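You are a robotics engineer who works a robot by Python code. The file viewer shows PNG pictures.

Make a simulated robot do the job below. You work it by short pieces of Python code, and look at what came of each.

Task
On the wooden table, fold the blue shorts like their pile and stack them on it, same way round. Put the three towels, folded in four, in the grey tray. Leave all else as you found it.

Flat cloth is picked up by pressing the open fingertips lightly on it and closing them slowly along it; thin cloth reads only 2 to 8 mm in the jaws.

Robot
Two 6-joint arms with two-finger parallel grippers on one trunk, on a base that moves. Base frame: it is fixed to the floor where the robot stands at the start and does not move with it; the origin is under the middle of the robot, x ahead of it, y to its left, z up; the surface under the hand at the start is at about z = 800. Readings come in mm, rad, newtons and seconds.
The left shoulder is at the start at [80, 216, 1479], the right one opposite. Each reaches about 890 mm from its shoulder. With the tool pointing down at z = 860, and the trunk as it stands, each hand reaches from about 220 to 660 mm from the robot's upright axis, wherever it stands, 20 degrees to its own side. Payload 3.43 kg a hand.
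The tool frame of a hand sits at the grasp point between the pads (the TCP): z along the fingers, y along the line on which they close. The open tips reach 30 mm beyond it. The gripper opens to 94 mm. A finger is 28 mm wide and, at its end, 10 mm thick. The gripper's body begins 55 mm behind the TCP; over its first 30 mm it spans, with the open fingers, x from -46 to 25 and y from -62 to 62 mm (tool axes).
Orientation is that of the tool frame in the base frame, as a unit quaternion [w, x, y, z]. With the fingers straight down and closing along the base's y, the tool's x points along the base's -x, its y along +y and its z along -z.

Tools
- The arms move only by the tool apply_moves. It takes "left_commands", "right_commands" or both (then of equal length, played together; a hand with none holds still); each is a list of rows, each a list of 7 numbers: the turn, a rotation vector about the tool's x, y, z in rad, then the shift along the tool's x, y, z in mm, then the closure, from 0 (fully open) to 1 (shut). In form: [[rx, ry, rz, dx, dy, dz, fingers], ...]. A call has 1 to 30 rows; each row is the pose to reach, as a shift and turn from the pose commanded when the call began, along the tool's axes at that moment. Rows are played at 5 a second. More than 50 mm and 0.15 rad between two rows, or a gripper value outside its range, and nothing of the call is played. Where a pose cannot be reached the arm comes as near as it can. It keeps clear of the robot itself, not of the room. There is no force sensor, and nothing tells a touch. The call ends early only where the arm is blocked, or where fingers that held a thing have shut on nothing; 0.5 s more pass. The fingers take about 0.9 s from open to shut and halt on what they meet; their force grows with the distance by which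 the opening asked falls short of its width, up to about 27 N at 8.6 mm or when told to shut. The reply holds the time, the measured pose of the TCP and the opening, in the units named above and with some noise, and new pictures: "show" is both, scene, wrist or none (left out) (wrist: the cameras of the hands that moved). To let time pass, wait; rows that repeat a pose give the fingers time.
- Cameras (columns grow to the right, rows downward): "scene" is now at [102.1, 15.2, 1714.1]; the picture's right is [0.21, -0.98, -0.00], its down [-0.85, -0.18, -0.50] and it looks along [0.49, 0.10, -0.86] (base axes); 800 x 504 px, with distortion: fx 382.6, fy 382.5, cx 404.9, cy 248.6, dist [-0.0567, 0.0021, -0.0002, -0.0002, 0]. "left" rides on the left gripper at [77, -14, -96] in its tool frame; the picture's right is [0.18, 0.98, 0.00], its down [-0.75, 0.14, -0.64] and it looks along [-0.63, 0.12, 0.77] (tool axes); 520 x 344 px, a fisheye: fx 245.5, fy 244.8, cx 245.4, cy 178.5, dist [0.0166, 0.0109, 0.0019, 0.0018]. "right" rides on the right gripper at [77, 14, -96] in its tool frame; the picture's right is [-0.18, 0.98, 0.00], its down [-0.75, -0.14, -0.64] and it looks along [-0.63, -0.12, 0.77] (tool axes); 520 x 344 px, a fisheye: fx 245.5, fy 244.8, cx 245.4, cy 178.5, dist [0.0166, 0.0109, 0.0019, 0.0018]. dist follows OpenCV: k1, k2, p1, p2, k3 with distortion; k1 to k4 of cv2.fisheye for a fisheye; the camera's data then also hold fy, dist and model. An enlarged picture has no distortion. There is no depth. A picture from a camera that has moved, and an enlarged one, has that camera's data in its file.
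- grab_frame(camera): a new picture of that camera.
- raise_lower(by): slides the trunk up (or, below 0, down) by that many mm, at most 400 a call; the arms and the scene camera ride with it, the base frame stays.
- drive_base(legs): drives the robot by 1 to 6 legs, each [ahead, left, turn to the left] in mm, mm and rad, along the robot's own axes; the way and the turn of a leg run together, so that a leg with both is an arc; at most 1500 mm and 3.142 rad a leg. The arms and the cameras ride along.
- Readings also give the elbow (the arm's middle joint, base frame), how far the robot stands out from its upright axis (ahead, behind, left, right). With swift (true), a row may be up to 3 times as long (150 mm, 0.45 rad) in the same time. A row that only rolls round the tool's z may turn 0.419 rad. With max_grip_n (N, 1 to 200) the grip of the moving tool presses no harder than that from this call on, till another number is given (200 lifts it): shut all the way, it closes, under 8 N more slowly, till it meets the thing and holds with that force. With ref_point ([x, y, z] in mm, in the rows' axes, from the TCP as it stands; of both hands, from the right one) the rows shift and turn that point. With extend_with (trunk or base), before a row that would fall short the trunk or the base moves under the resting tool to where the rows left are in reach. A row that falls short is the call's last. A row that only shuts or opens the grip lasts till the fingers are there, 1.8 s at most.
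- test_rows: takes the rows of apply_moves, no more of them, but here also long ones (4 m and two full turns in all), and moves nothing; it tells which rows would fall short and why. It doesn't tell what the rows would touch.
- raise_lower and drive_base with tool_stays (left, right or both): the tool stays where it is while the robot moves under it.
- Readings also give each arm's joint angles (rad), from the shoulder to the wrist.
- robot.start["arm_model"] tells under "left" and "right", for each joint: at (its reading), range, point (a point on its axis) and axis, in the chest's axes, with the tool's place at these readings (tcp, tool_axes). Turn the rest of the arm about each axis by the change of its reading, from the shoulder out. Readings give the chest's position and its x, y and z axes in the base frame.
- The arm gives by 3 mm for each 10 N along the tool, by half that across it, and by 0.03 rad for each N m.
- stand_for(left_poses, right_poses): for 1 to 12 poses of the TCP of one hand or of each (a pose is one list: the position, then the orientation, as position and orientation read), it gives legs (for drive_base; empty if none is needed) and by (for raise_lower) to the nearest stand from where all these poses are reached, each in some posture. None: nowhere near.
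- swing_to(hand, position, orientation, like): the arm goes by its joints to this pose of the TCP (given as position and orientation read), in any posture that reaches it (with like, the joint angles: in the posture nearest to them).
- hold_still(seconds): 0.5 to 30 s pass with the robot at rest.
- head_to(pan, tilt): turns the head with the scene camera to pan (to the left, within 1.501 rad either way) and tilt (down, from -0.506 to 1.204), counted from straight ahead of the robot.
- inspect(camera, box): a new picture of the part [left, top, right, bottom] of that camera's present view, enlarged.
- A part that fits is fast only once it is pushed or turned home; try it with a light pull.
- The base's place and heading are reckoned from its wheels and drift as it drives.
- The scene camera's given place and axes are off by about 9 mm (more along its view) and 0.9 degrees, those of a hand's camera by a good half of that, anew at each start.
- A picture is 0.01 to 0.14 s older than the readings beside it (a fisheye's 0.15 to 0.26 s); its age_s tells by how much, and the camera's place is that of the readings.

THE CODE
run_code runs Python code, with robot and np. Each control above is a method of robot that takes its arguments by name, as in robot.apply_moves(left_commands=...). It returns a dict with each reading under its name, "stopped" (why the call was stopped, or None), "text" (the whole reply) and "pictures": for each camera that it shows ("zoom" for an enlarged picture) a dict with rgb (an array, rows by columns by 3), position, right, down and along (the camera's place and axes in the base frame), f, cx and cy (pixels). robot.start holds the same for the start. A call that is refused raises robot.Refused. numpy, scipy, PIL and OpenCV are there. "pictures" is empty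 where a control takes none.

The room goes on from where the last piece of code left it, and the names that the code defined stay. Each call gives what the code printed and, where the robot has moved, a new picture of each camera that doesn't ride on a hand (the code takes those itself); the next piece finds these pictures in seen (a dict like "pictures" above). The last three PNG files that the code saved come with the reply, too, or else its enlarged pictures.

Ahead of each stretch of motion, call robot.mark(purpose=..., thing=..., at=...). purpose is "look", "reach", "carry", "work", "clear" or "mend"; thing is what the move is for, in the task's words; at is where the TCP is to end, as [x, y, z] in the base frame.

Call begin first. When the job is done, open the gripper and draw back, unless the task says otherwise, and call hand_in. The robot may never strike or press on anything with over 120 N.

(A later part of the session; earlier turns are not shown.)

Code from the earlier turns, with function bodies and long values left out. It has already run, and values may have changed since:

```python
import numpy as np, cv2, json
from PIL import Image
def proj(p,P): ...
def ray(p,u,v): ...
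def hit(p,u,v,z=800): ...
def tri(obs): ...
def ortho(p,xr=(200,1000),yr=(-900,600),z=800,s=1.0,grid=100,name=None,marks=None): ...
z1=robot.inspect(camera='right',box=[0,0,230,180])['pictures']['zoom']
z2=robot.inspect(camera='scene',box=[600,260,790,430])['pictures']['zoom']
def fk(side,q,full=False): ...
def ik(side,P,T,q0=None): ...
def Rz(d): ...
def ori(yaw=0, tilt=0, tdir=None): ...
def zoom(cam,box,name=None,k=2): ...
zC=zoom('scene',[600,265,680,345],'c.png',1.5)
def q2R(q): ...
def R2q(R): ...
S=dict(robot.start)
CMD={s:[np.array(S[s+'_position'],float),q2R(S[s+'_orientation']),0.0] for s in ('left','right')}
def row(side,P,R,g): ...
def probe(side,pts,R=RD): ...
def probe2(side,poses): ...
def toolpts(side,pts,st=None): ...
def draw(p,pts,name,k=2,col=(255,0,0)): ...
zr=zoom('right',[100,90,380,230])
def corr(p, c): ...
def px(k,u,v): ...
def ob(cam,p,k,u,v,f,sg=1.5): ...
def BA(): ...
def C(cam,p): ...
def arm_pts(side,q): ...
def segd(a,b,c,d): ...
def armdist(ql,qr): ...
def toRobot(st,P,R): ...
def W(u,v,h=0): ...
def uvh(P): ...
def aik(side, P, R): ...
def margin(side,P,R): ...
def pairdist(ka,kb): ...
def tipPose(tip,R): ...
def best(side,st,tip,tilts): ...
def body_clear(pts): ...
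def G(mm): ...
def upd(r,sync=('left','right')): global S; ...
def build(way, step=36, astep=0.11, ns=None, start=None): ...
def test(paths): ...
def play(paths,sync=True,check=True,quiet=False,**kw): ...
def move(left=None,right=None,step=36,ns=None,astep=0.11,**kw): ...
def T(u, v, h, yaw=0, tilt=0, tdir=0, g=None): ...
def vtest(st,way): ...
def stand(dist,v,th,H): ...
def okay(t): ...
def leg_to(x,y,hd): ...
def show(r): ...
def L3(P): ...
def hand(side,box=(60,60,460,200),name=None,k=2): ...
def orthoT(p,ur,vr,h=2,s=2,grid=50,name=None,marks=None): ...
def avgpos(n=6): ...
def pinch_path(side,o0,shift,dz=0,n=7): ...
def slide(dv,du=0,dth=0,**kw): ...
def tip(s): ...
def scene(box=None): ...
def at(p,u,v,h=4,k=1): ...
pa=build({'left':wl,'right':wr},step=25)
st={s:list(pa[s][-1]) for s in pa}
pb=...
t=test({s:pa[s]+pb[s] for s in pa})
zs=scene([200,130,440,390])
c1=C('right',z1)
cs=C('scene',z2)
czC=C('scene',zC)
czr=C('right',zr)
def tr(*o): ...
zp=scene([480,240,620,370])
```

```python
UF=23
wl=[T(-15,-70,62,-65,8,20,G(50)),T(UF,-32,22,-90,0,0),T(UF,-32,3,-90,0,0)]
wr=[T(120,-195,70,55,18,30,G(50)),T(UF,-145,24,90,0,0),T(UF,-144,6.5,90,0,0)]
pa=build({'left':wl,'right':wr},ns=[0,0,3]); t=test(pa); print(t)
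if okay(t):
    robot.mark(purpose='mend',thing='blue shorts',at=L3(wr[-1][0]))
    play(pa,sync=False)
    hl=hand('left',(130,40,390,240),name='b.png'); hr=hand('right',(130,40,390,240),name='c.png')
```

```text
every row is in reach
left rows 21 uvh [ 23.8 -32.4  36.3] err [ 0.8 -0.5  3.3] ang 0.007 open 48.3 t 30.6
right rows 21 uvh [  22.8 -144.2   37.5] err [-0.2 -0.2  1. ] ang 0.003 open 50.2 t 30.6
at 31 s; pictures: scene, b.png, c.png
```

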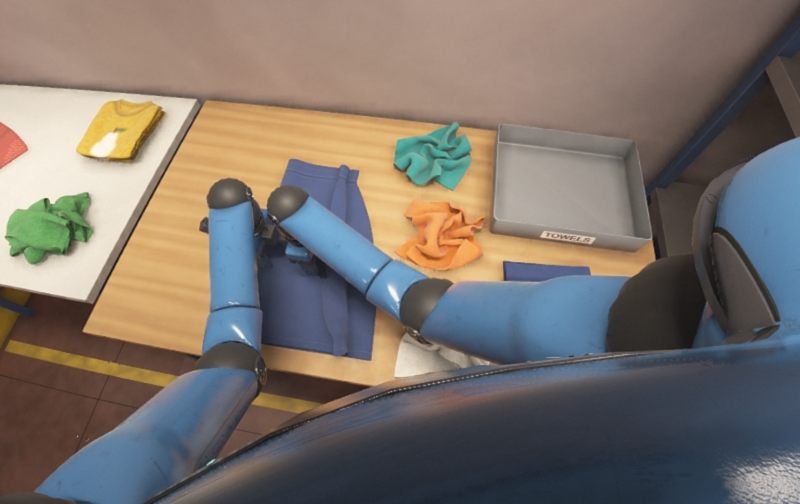

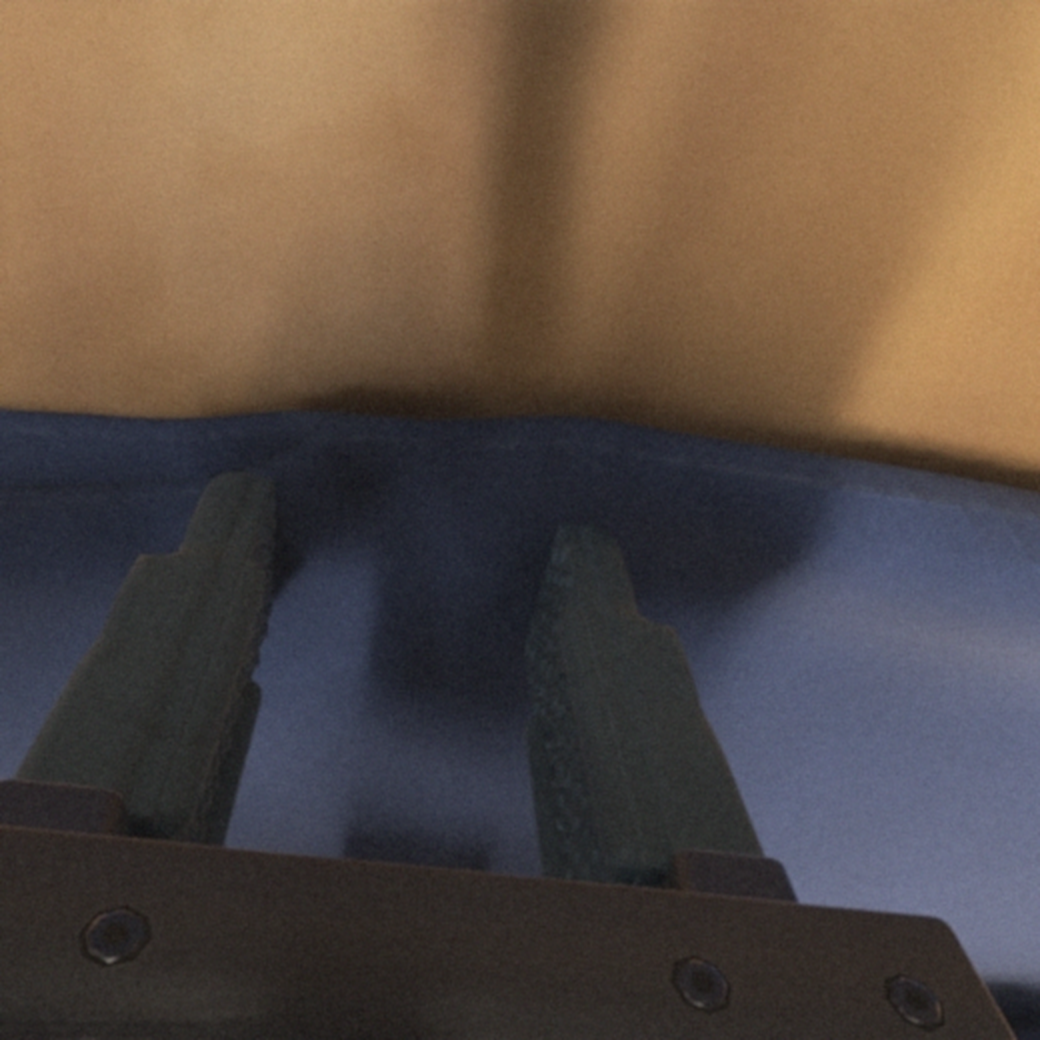

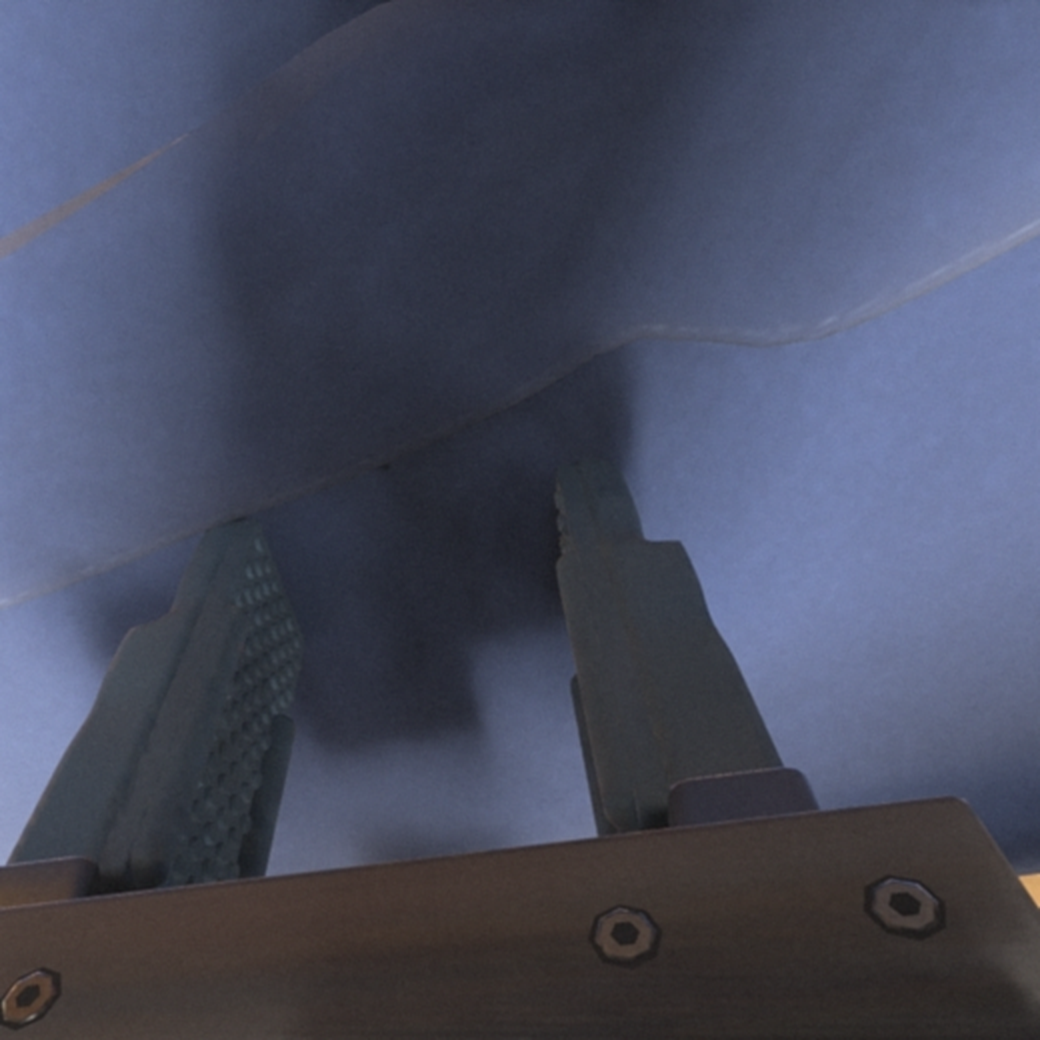

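```python
robot.mark(purpose='mend',thing='blue shorts',at=L3(T(UF,-280,7,90)[0]))
r=move(right=[T(UF,-220,7,90,0,0)],step=16,sync=False)
hr=hand('right',(130,0,390,200),name='c.png')
zs=scene([200,130,440,390]); orthoT(zs,(-260,340),(-450,150),h=5,s=1.6,name='a.png')
```

```text
right rows 5 uvh [  23.2 -219.8   37.4] err [0.3 0.2 0.4] ang 0.005 open 50.2 t 32.2
at 33 s; pictures: scene, c.png, a.png
```

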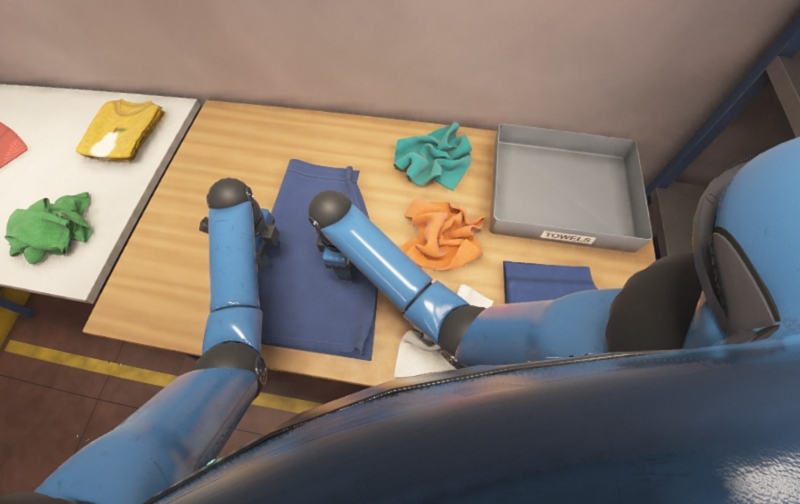

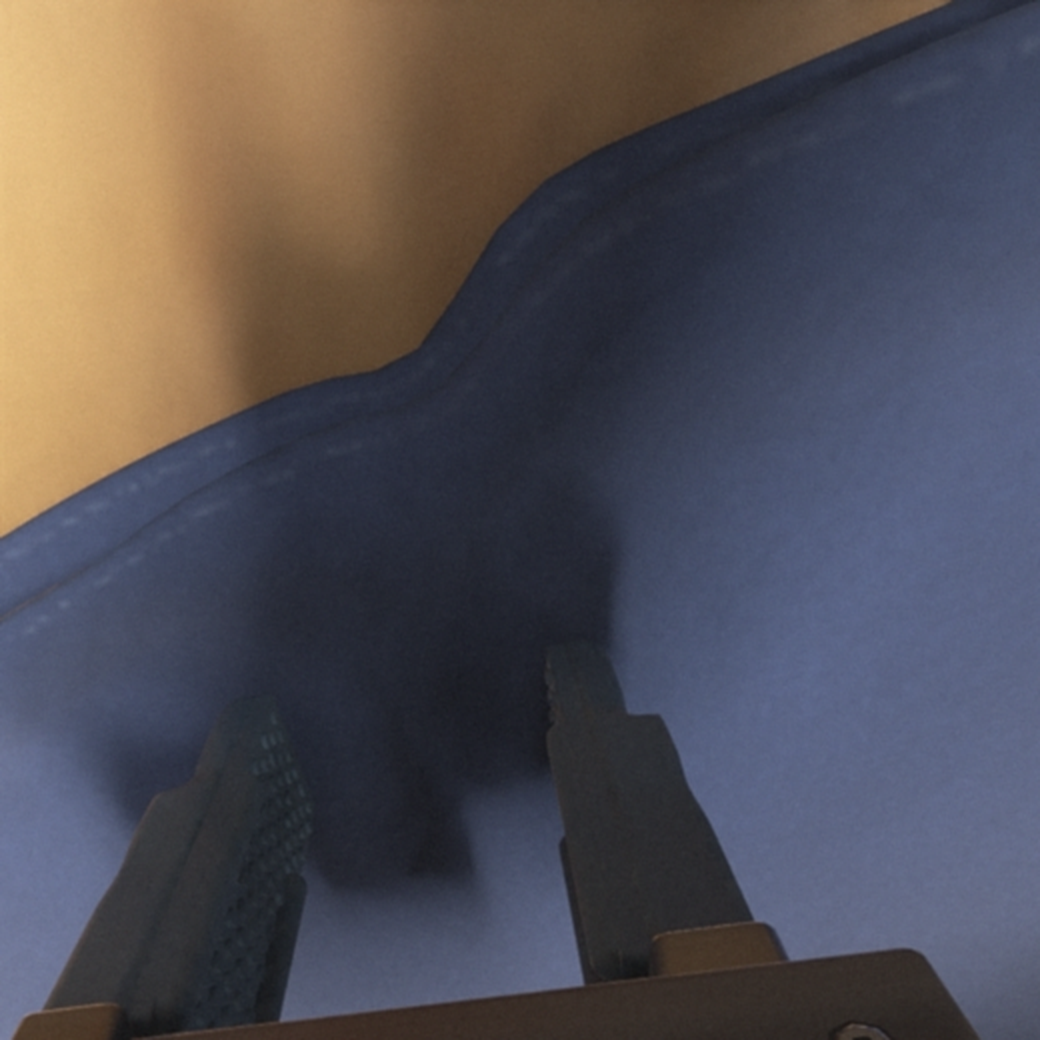

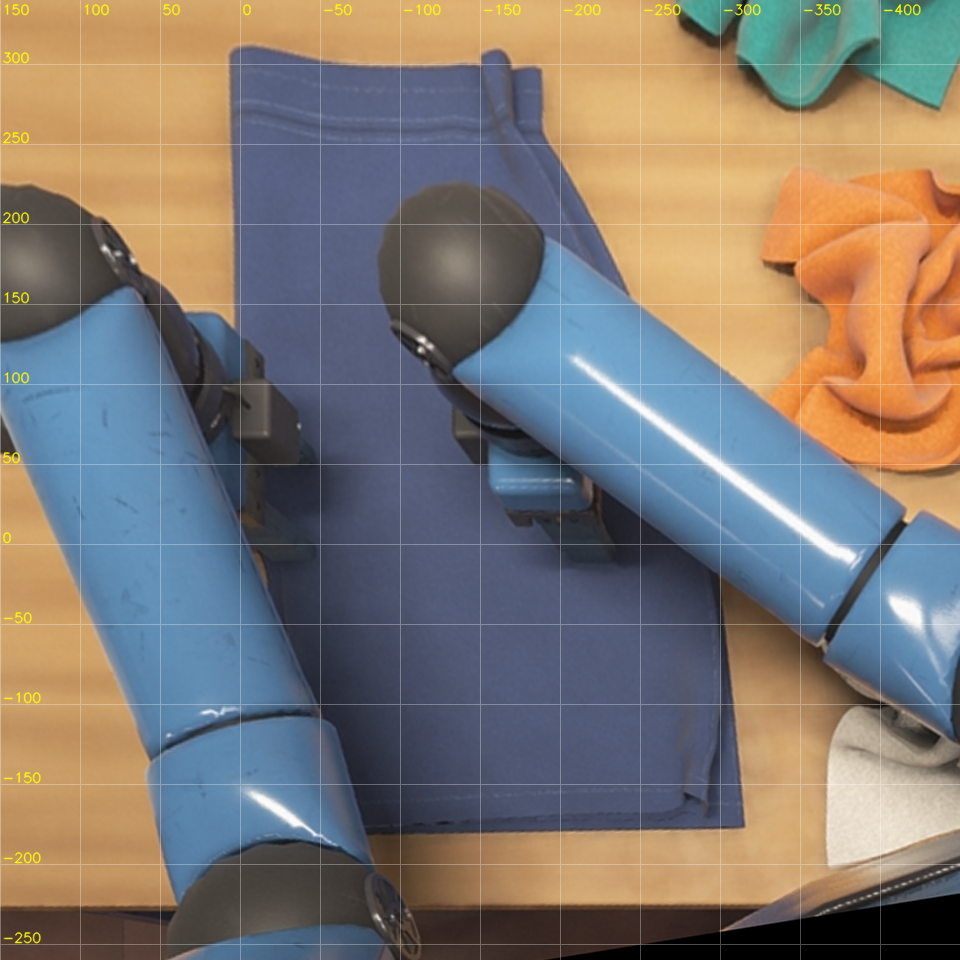

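```python
def szoom(u,v,h=5,half=30,name=None,k=1.5,pic=None):
    p_=pic or scene()
    c=proj(p_,W(u,v,h)); 
    b=[max(0,c[0]-half*1.58),max(0,c[1]-half),min(800,c[0]+half*1.58),min(504,c[1]+half)]
    z=scene(b)
    if name:
        im=Image.fromarray(z['rgb']); im.resize((int(im.width*k),int(im.height*k)),Image.LANCZOS).save(name)
    return z
szoom(260,-170,half=25,name='a.png'); szoom(-140,-280,half=28,name='b.png')
hr=hand('right',(0,0,520,200),name='c.png')
```

```text
at 33 s; pictures: a.png, b.png, c.png
```

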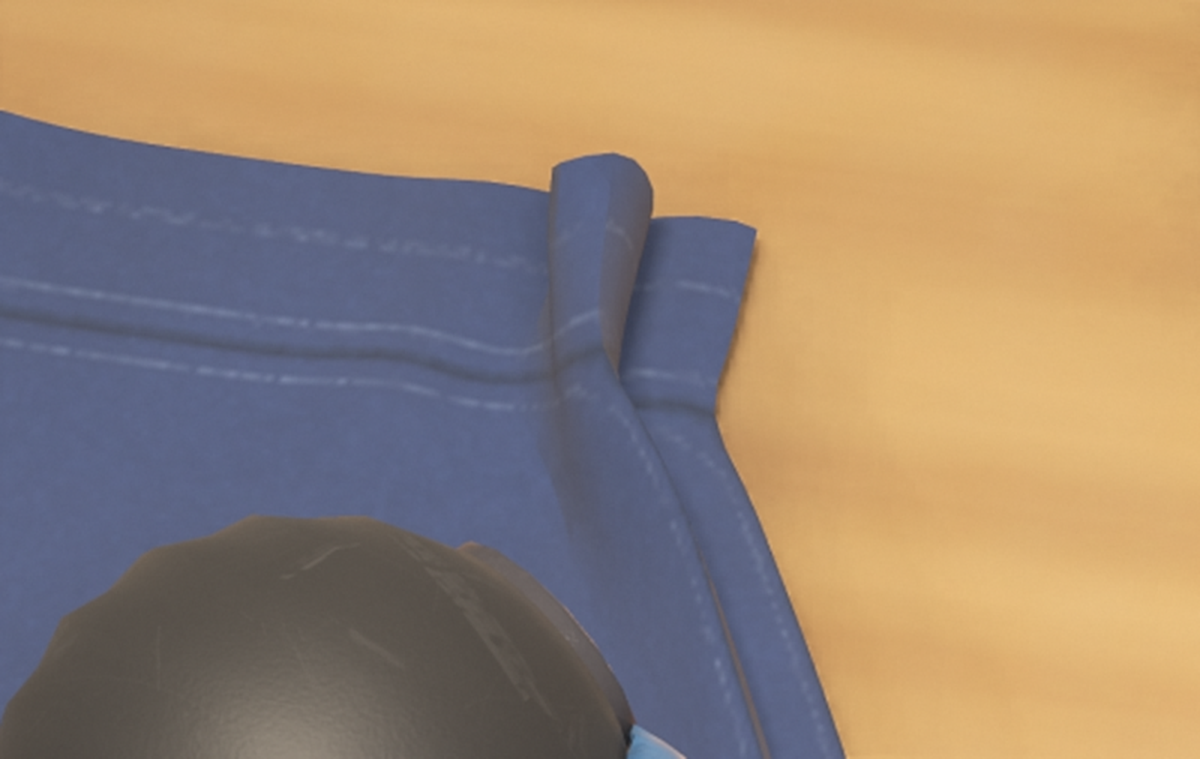

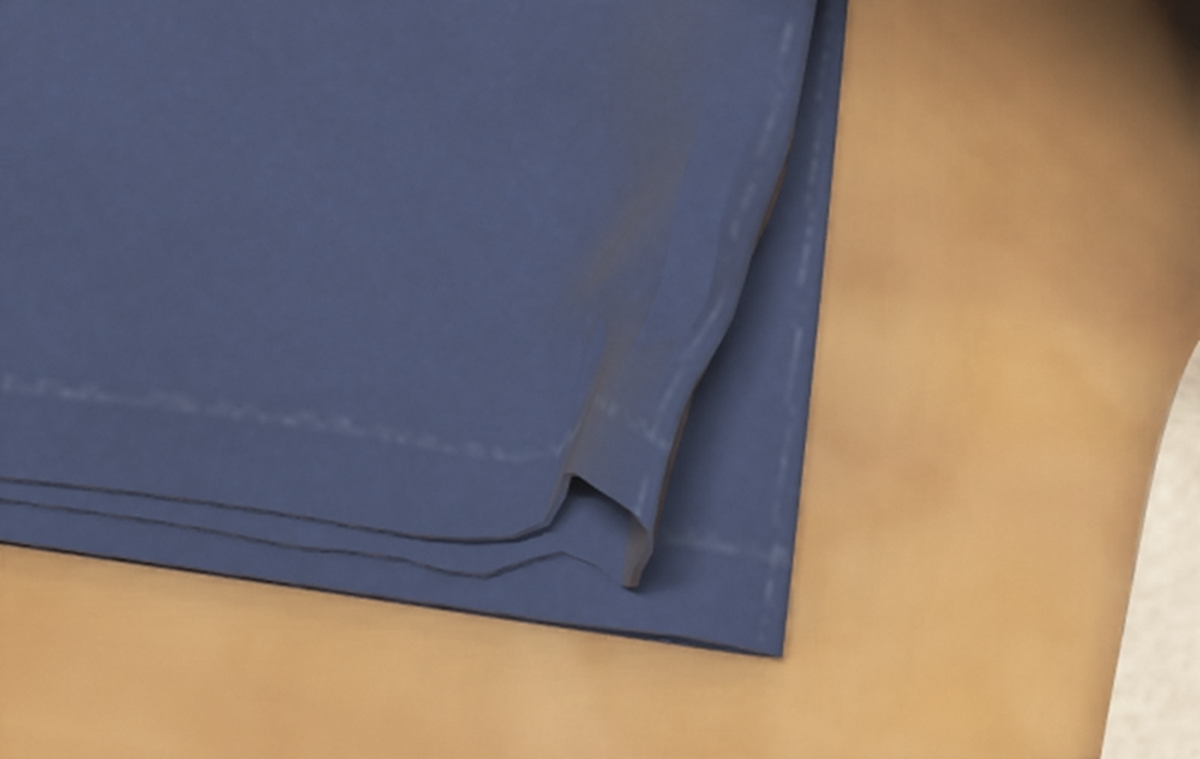

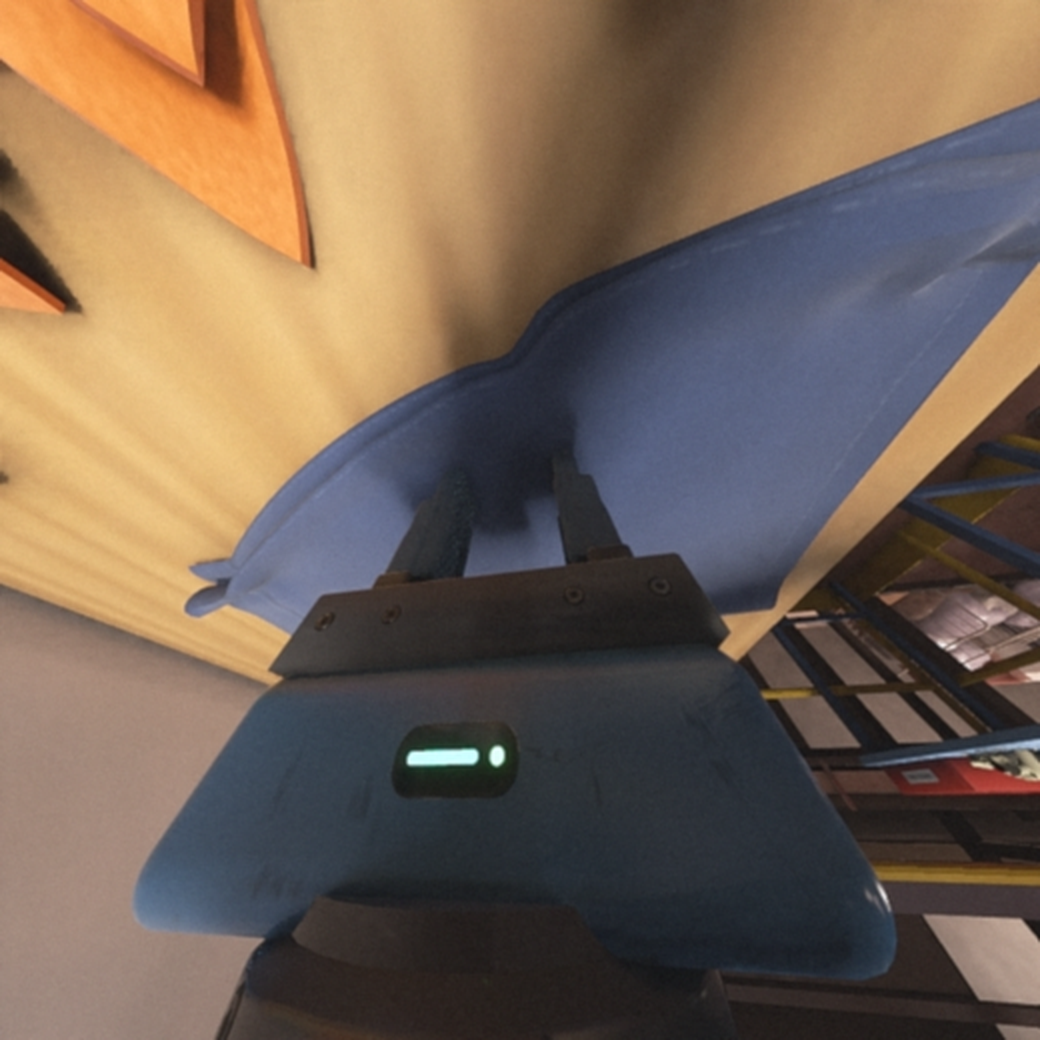

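```python
robot.mark(purpose='reach',thing='blue shorts',at=L3(T(UF,-252,4,90)[0]))
pr_=build({'right':[T(UF,-250,7,90,0,0),T(UF,-252,4,90,0,0)],'left':[None,T(UF,-32,4,-90,0,0)]},step=16,ns=[0,2])
old={s:list(CMD[s]) for s in CMD}
for s in CMD: CMD[s]=list(pr_[s][-1])
pp={s:pinch_path(s,50,np.zeros(3),0) for s in CMD}
for s in CMD: CMD[s]=old[s]
r=play({s:pr_[s]+pp[s] for s in pp},sync=False)
hl=hand('left',(130,20,390,220),name='b.png'); hr=hand('right',(130,20,390,220),name='c.png')
```

```text
left rows 12 uvh [ 24.6 -32.7  36.9] err [ 1.5 -0.9  2.9] ang 0.015 open 8.4 t 40.9
right rows 12 uvh [  23.3 -251.6   37.6] err [0.4 0.3 3.6] ang 0.012 open 8.6 t 40.9
at 41 s; pictures: scene, b.png, c.png
```

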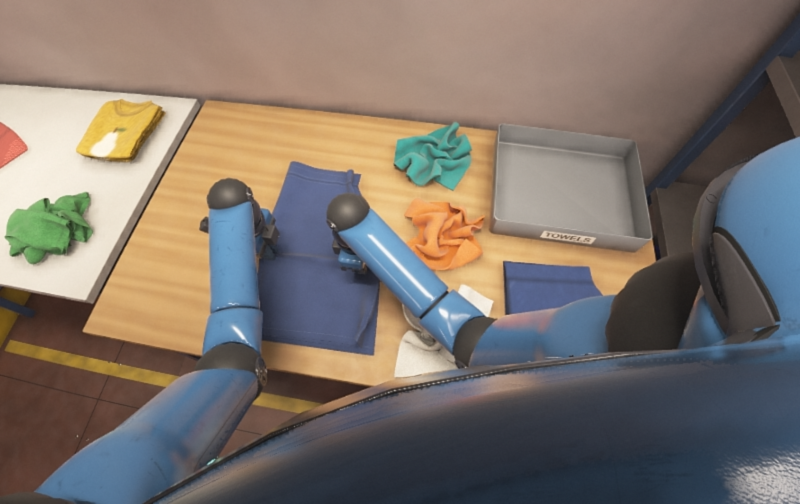

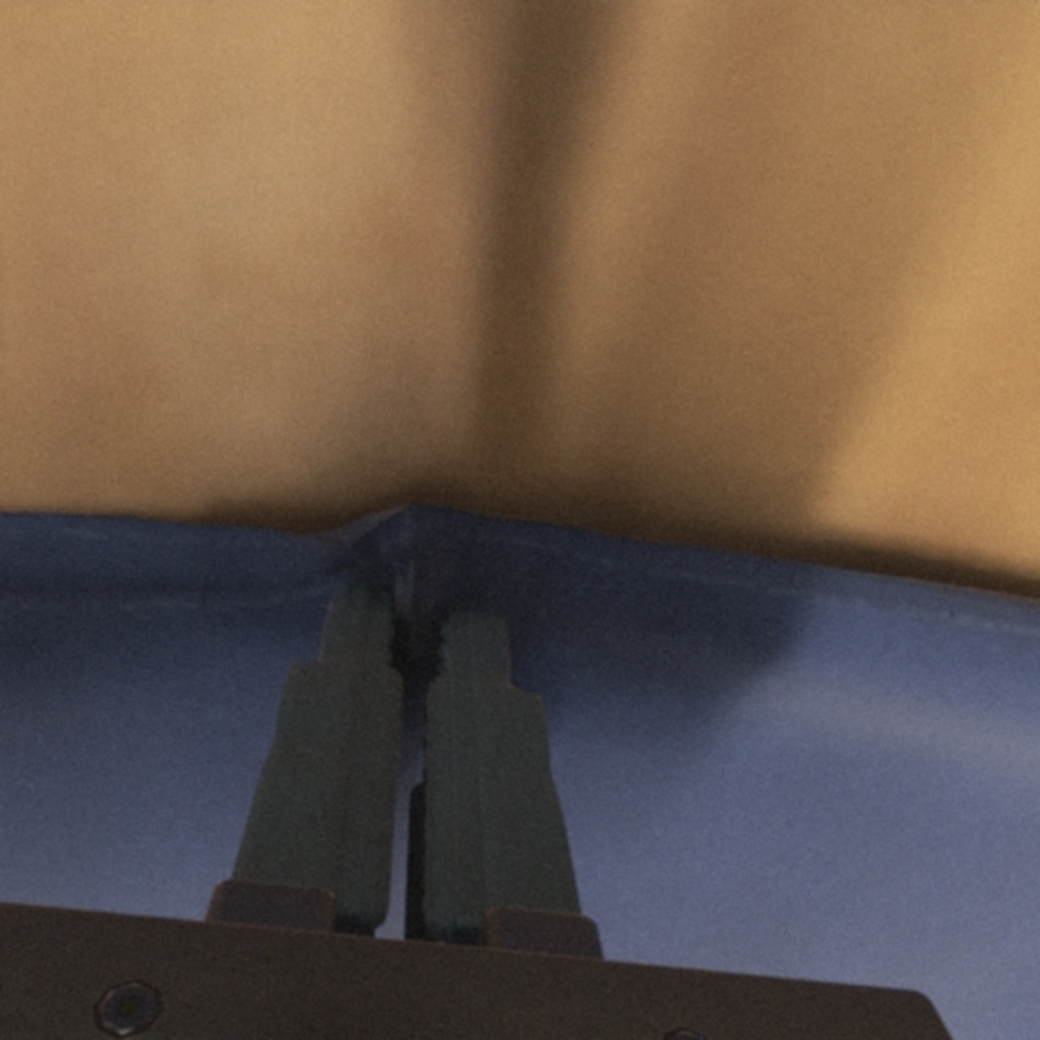

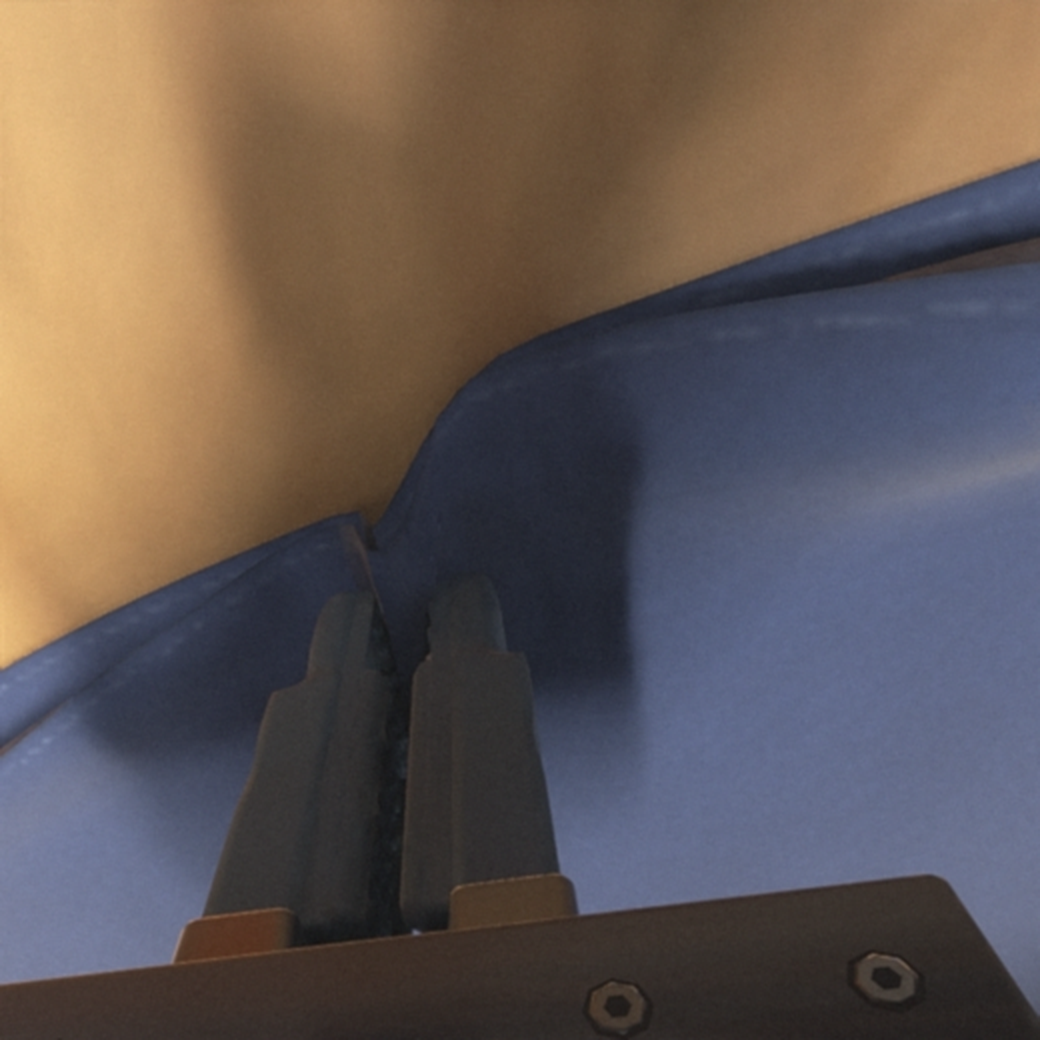

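```python
PHI=5.5
Pc=np.array([-176.,-741.])  # middle of the pile's near edge (u,v)
def pile(a,b): # a: away from the near edge, b: to the left
    c,s=np.cos(np.radians(PHI)),np.sin(np.radians(PHI)); return Pc[0]+a*c-b*s,Pc[1]+a*s+b*c
def two(a,h,tilt,g=None,half=110):
    return T(*pile(a,half),h,PHI-90,tilt,PHI,g),T(*pile(a,-half),h,PHI+90,tilt,PHI,g)
stP=stand(335,-745,PHI,1500)
seq=[two(215,335,35),two(300,300,35),two(280,265,35),two(200,205,38),two(120,135,42),two(60,80,48),two(20,48,52),two(-30,60,50),two(-30,130,40)]
print(vtest(stP,{'left':[s[0] for s in seq],'right':[s[1] for s in seq]}))
# tray
zt=scene([470,105,680,265]); Image.fromarray(zt['rgb']).resize((1600,int(1600*zt['rgb'].shape[0]/800)),Image.LANCZOS).save('a.png')
```

```text
every row is in reach
at 41 s; pictures: scene, a.png
```

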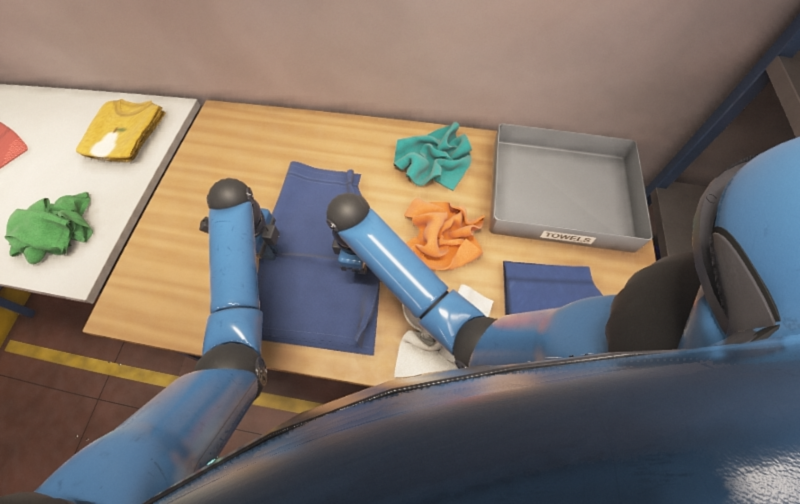

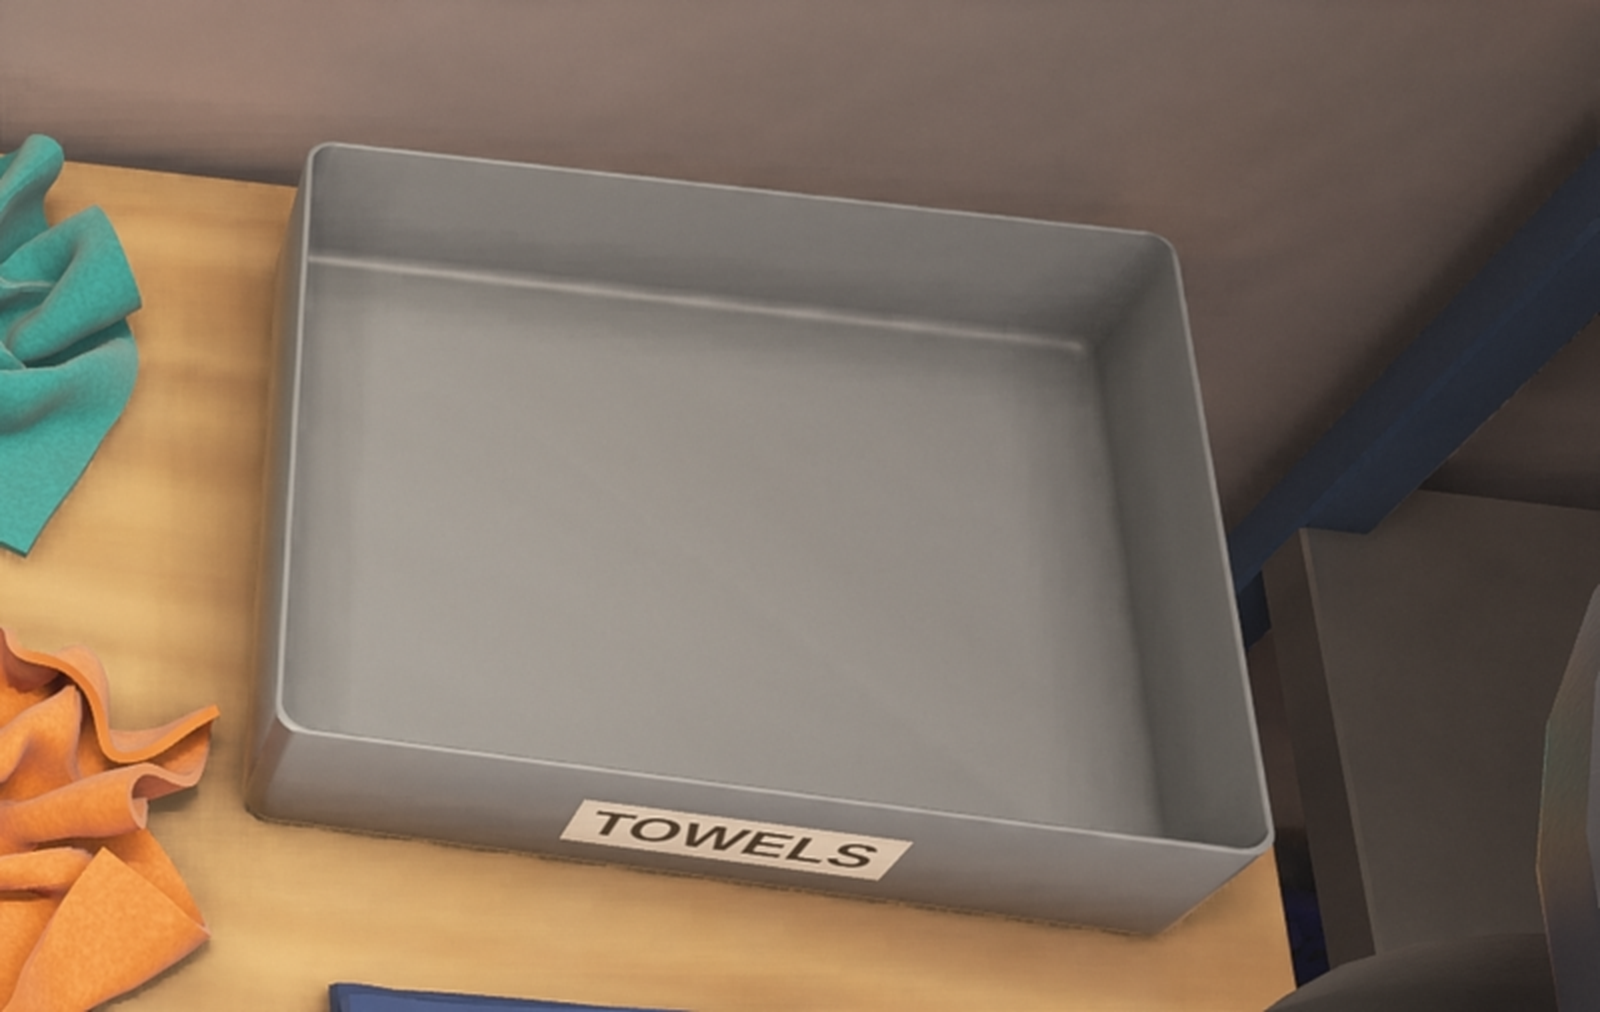

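```python
print('tray base',at(zt,252,815,2,2),at(zt,1150,935,2,2),at(zt,1090,350,4,2))
for h in (70,80,90): print(h,at(zt,280,725,h,2),at(zt,1275,848,h,2),at(zt,1172,235,h,2),at(zt,312,142,h,2))
def here(): 
    x,y,h=S['robot x, y, heading']; return (x,y,np.degrees(h),S['chest position'][2])
def conv(pose,sfrom,sto):
    p_,R_=toRobot(sfrom,pose[0],pose[1]); return (Rz(sto[2])@p_+[sto[0],sto[1],sto[3]],Rz(sto[2])@R_,pose[2])
robot.mark(purpose='work',thing='blue shorts',at=L3(T(100,-140,330)[0]))
r=robot.raise_lower(by=1500-S['chest position'][2]); upd(r); show(r)
cl,cr=[conv(p_,stP,here()) for p_ in two(215,335,35)]
print(uvh(cl[0]),uvh(cr[0]))
pa=build({'left':[T(UF+5,-32,235,-90,24,5),cl],'right':[T(UF+5,-252,235,90,24,5),cr]},step=30)
print([round(np.linalg.norm((a[0]+30*a[1][:,2])-(b[0]+30*b[1][:,2])),1) for a,b in zip(pa['left'],pa['right'])])
print(test(pa))
```

```text
tray base [ 163. -538.    2.] [ 164. -881.    2.] [ 453. -886.    4.]
70 [ 163. -536.   70.] [ 166. -889.   70.] [ 458. -887.   70.] [ 456. -533.   70.]
80 [ 156. -534.   80.] [ 160. -883.   80.] [ 447. -880.   80.] [ 446. -532.   80.]
90 [ 150. -532.   90.] [ 153. -876.   90.] [ 437. -874.   90.] [ 435. -530.   90.]
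{'stopped': None, 'clock': 43.0, 'robot x, y, heading': [165.6, -270.9, 0.417], 'chest position': [168.0, -267.9, 1499.9], 'left_position': [628.0, 99.5, 961.1], 'right_position': [608.5, -118.6, 960.9], 'left_opening': 5.2, 'right_opening': 8.2}
[ 70.42111407 -92.55366845 359.47456133] [ 176.28018221 -285.41075982  359.47456133]
[np.float64(218.9), np.float64(219.2), np.float64(219.6), np.float64(220.0), np.float64(218.8), np.float64(216.0), np.float64(213.8), np.float64(213.7), np.float64(215.8), np.float64(218.6), np.float64(220.0)]
every row is in reach
at 43 s; pictures: scene
```

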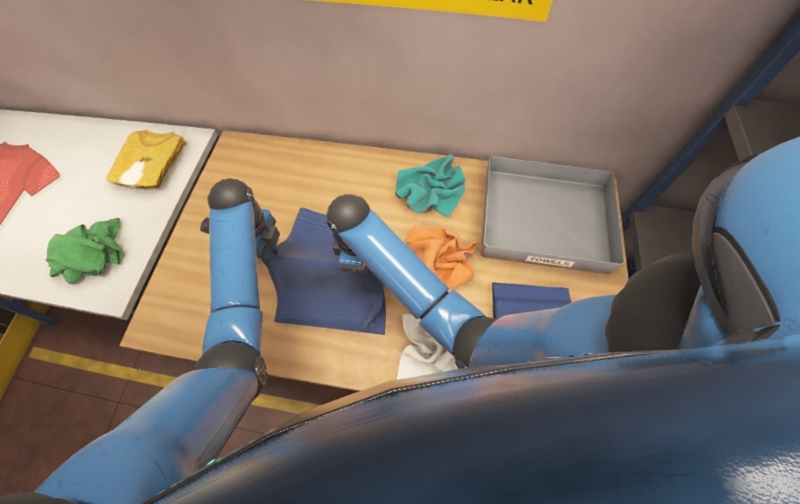

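```python
hl=hand('left',(60,0,460,200),name='b.png'); hr=hand('right',(60,0,460,200),name='c.png')
zs=scene([230,185,410,345]); Image.fromarray(zs['rgb']).resize((1400,int(1400*zs['rgb'].shape[0]/800)),Image.LANCZOS).save('a.png')
```

```text
at 43 s; pictures: b.png, c.png, a.png
```

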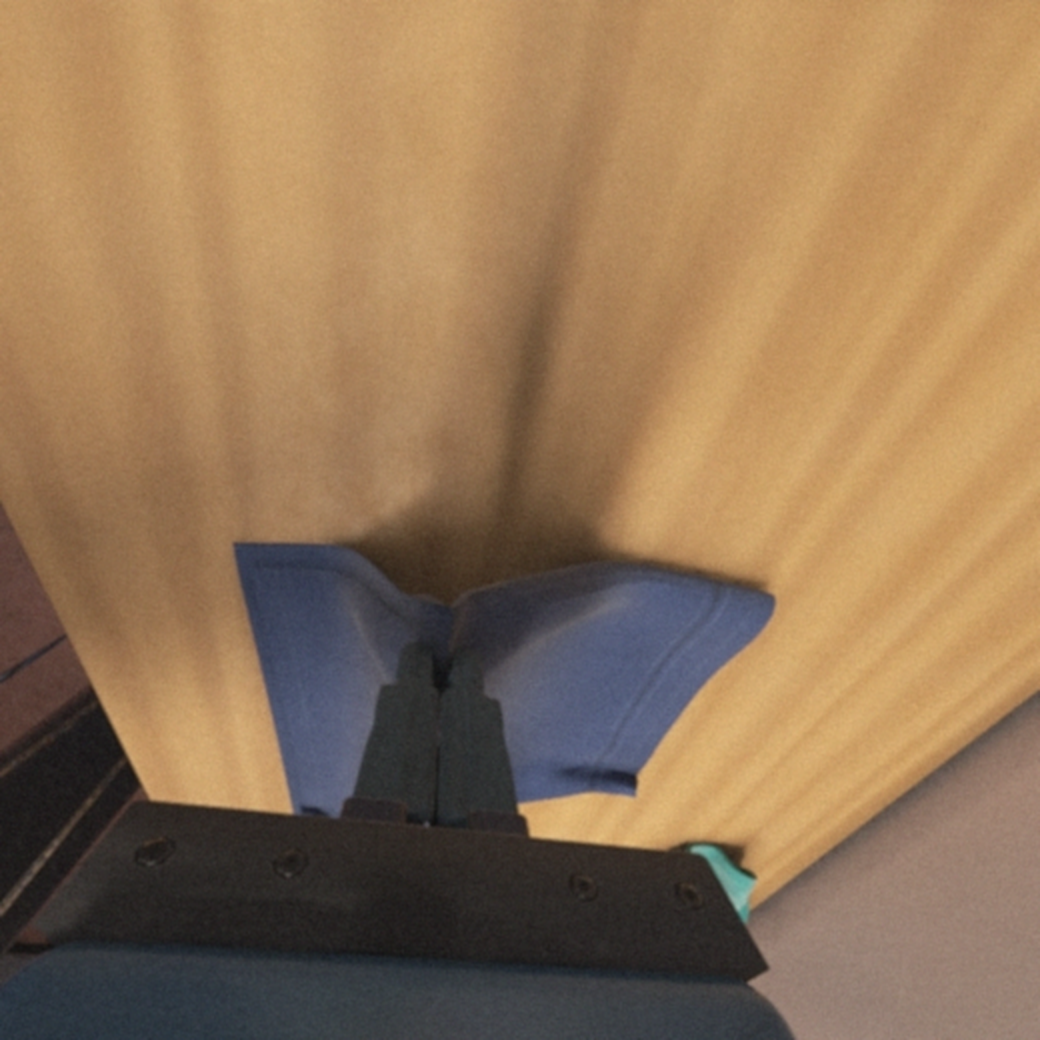

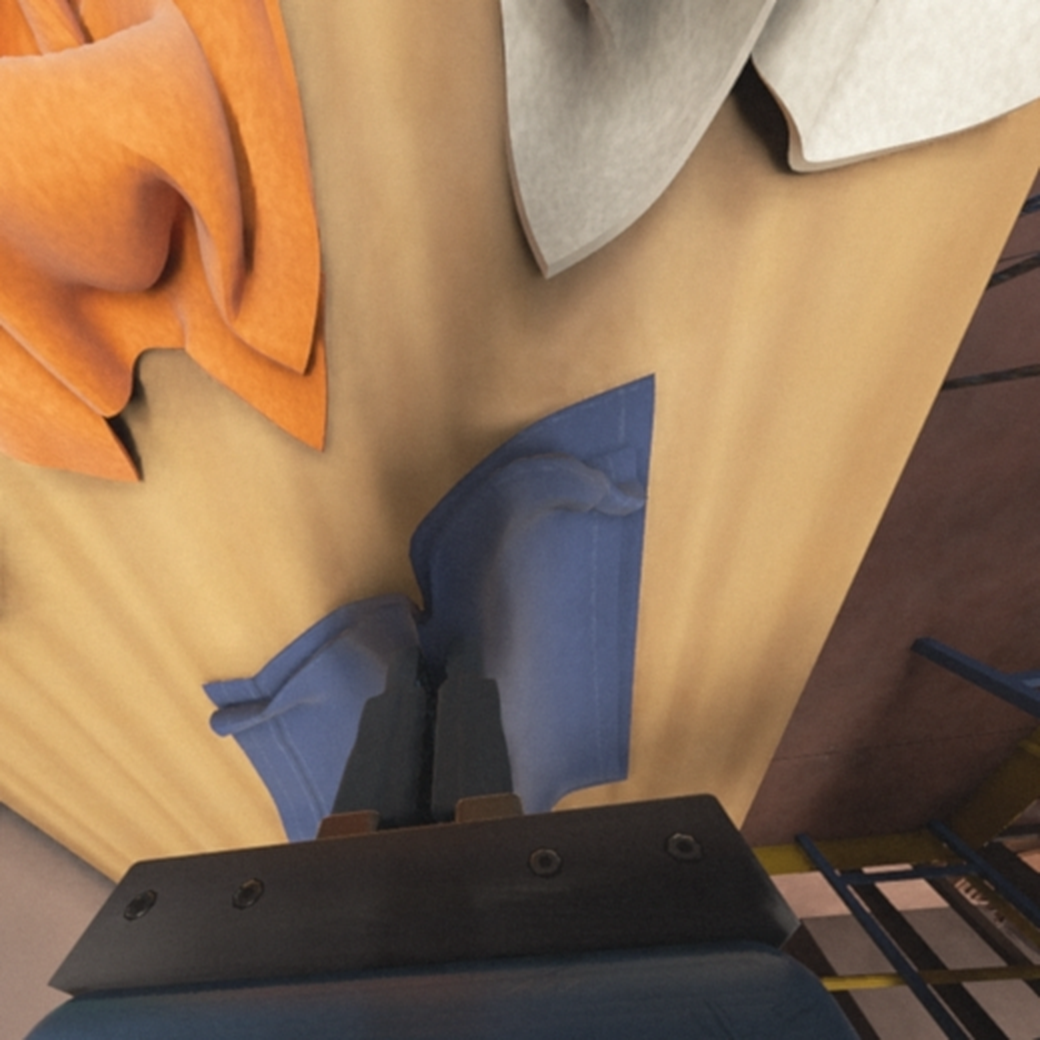

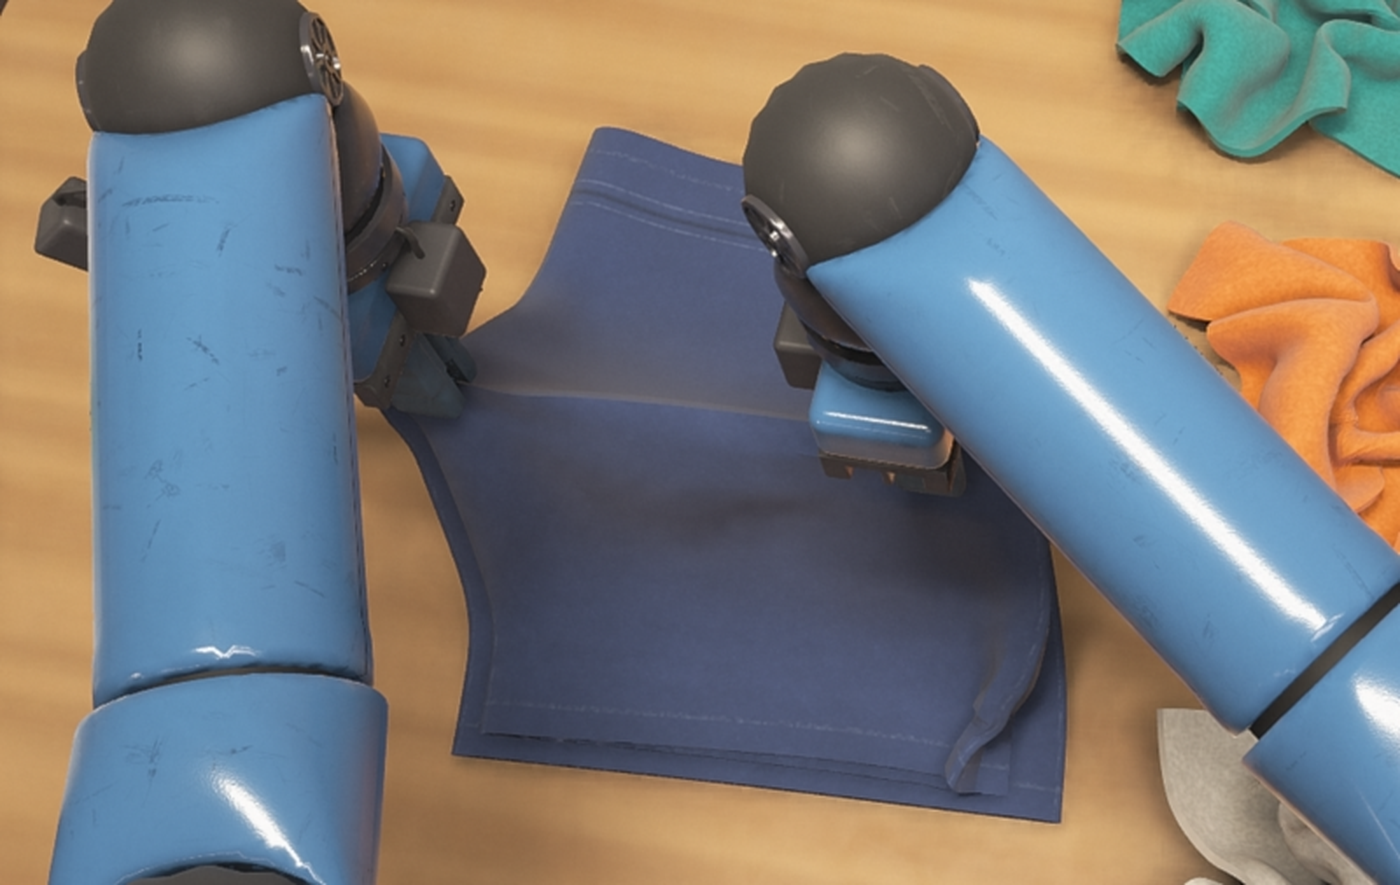

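```python
r=play(pa)
hl=hand('left',(60,0,460,200),name='b.png'); hr=hand('right',(60,0,460,200),name='c.png')
```

```text
left rows 11 uvh [ 70.2 -92.8 360.2] err [-0.2 -0.2  0.7] ang 0.003 open 5.0 t 46.0
right rows 11 uvh [ 177.9 -284.8  359. ] err [ 1.7  0.4 -0.5] ang 0.009 open 7.3 t 46.0
at 48 s; pictures: scene, b.png, c.png
```

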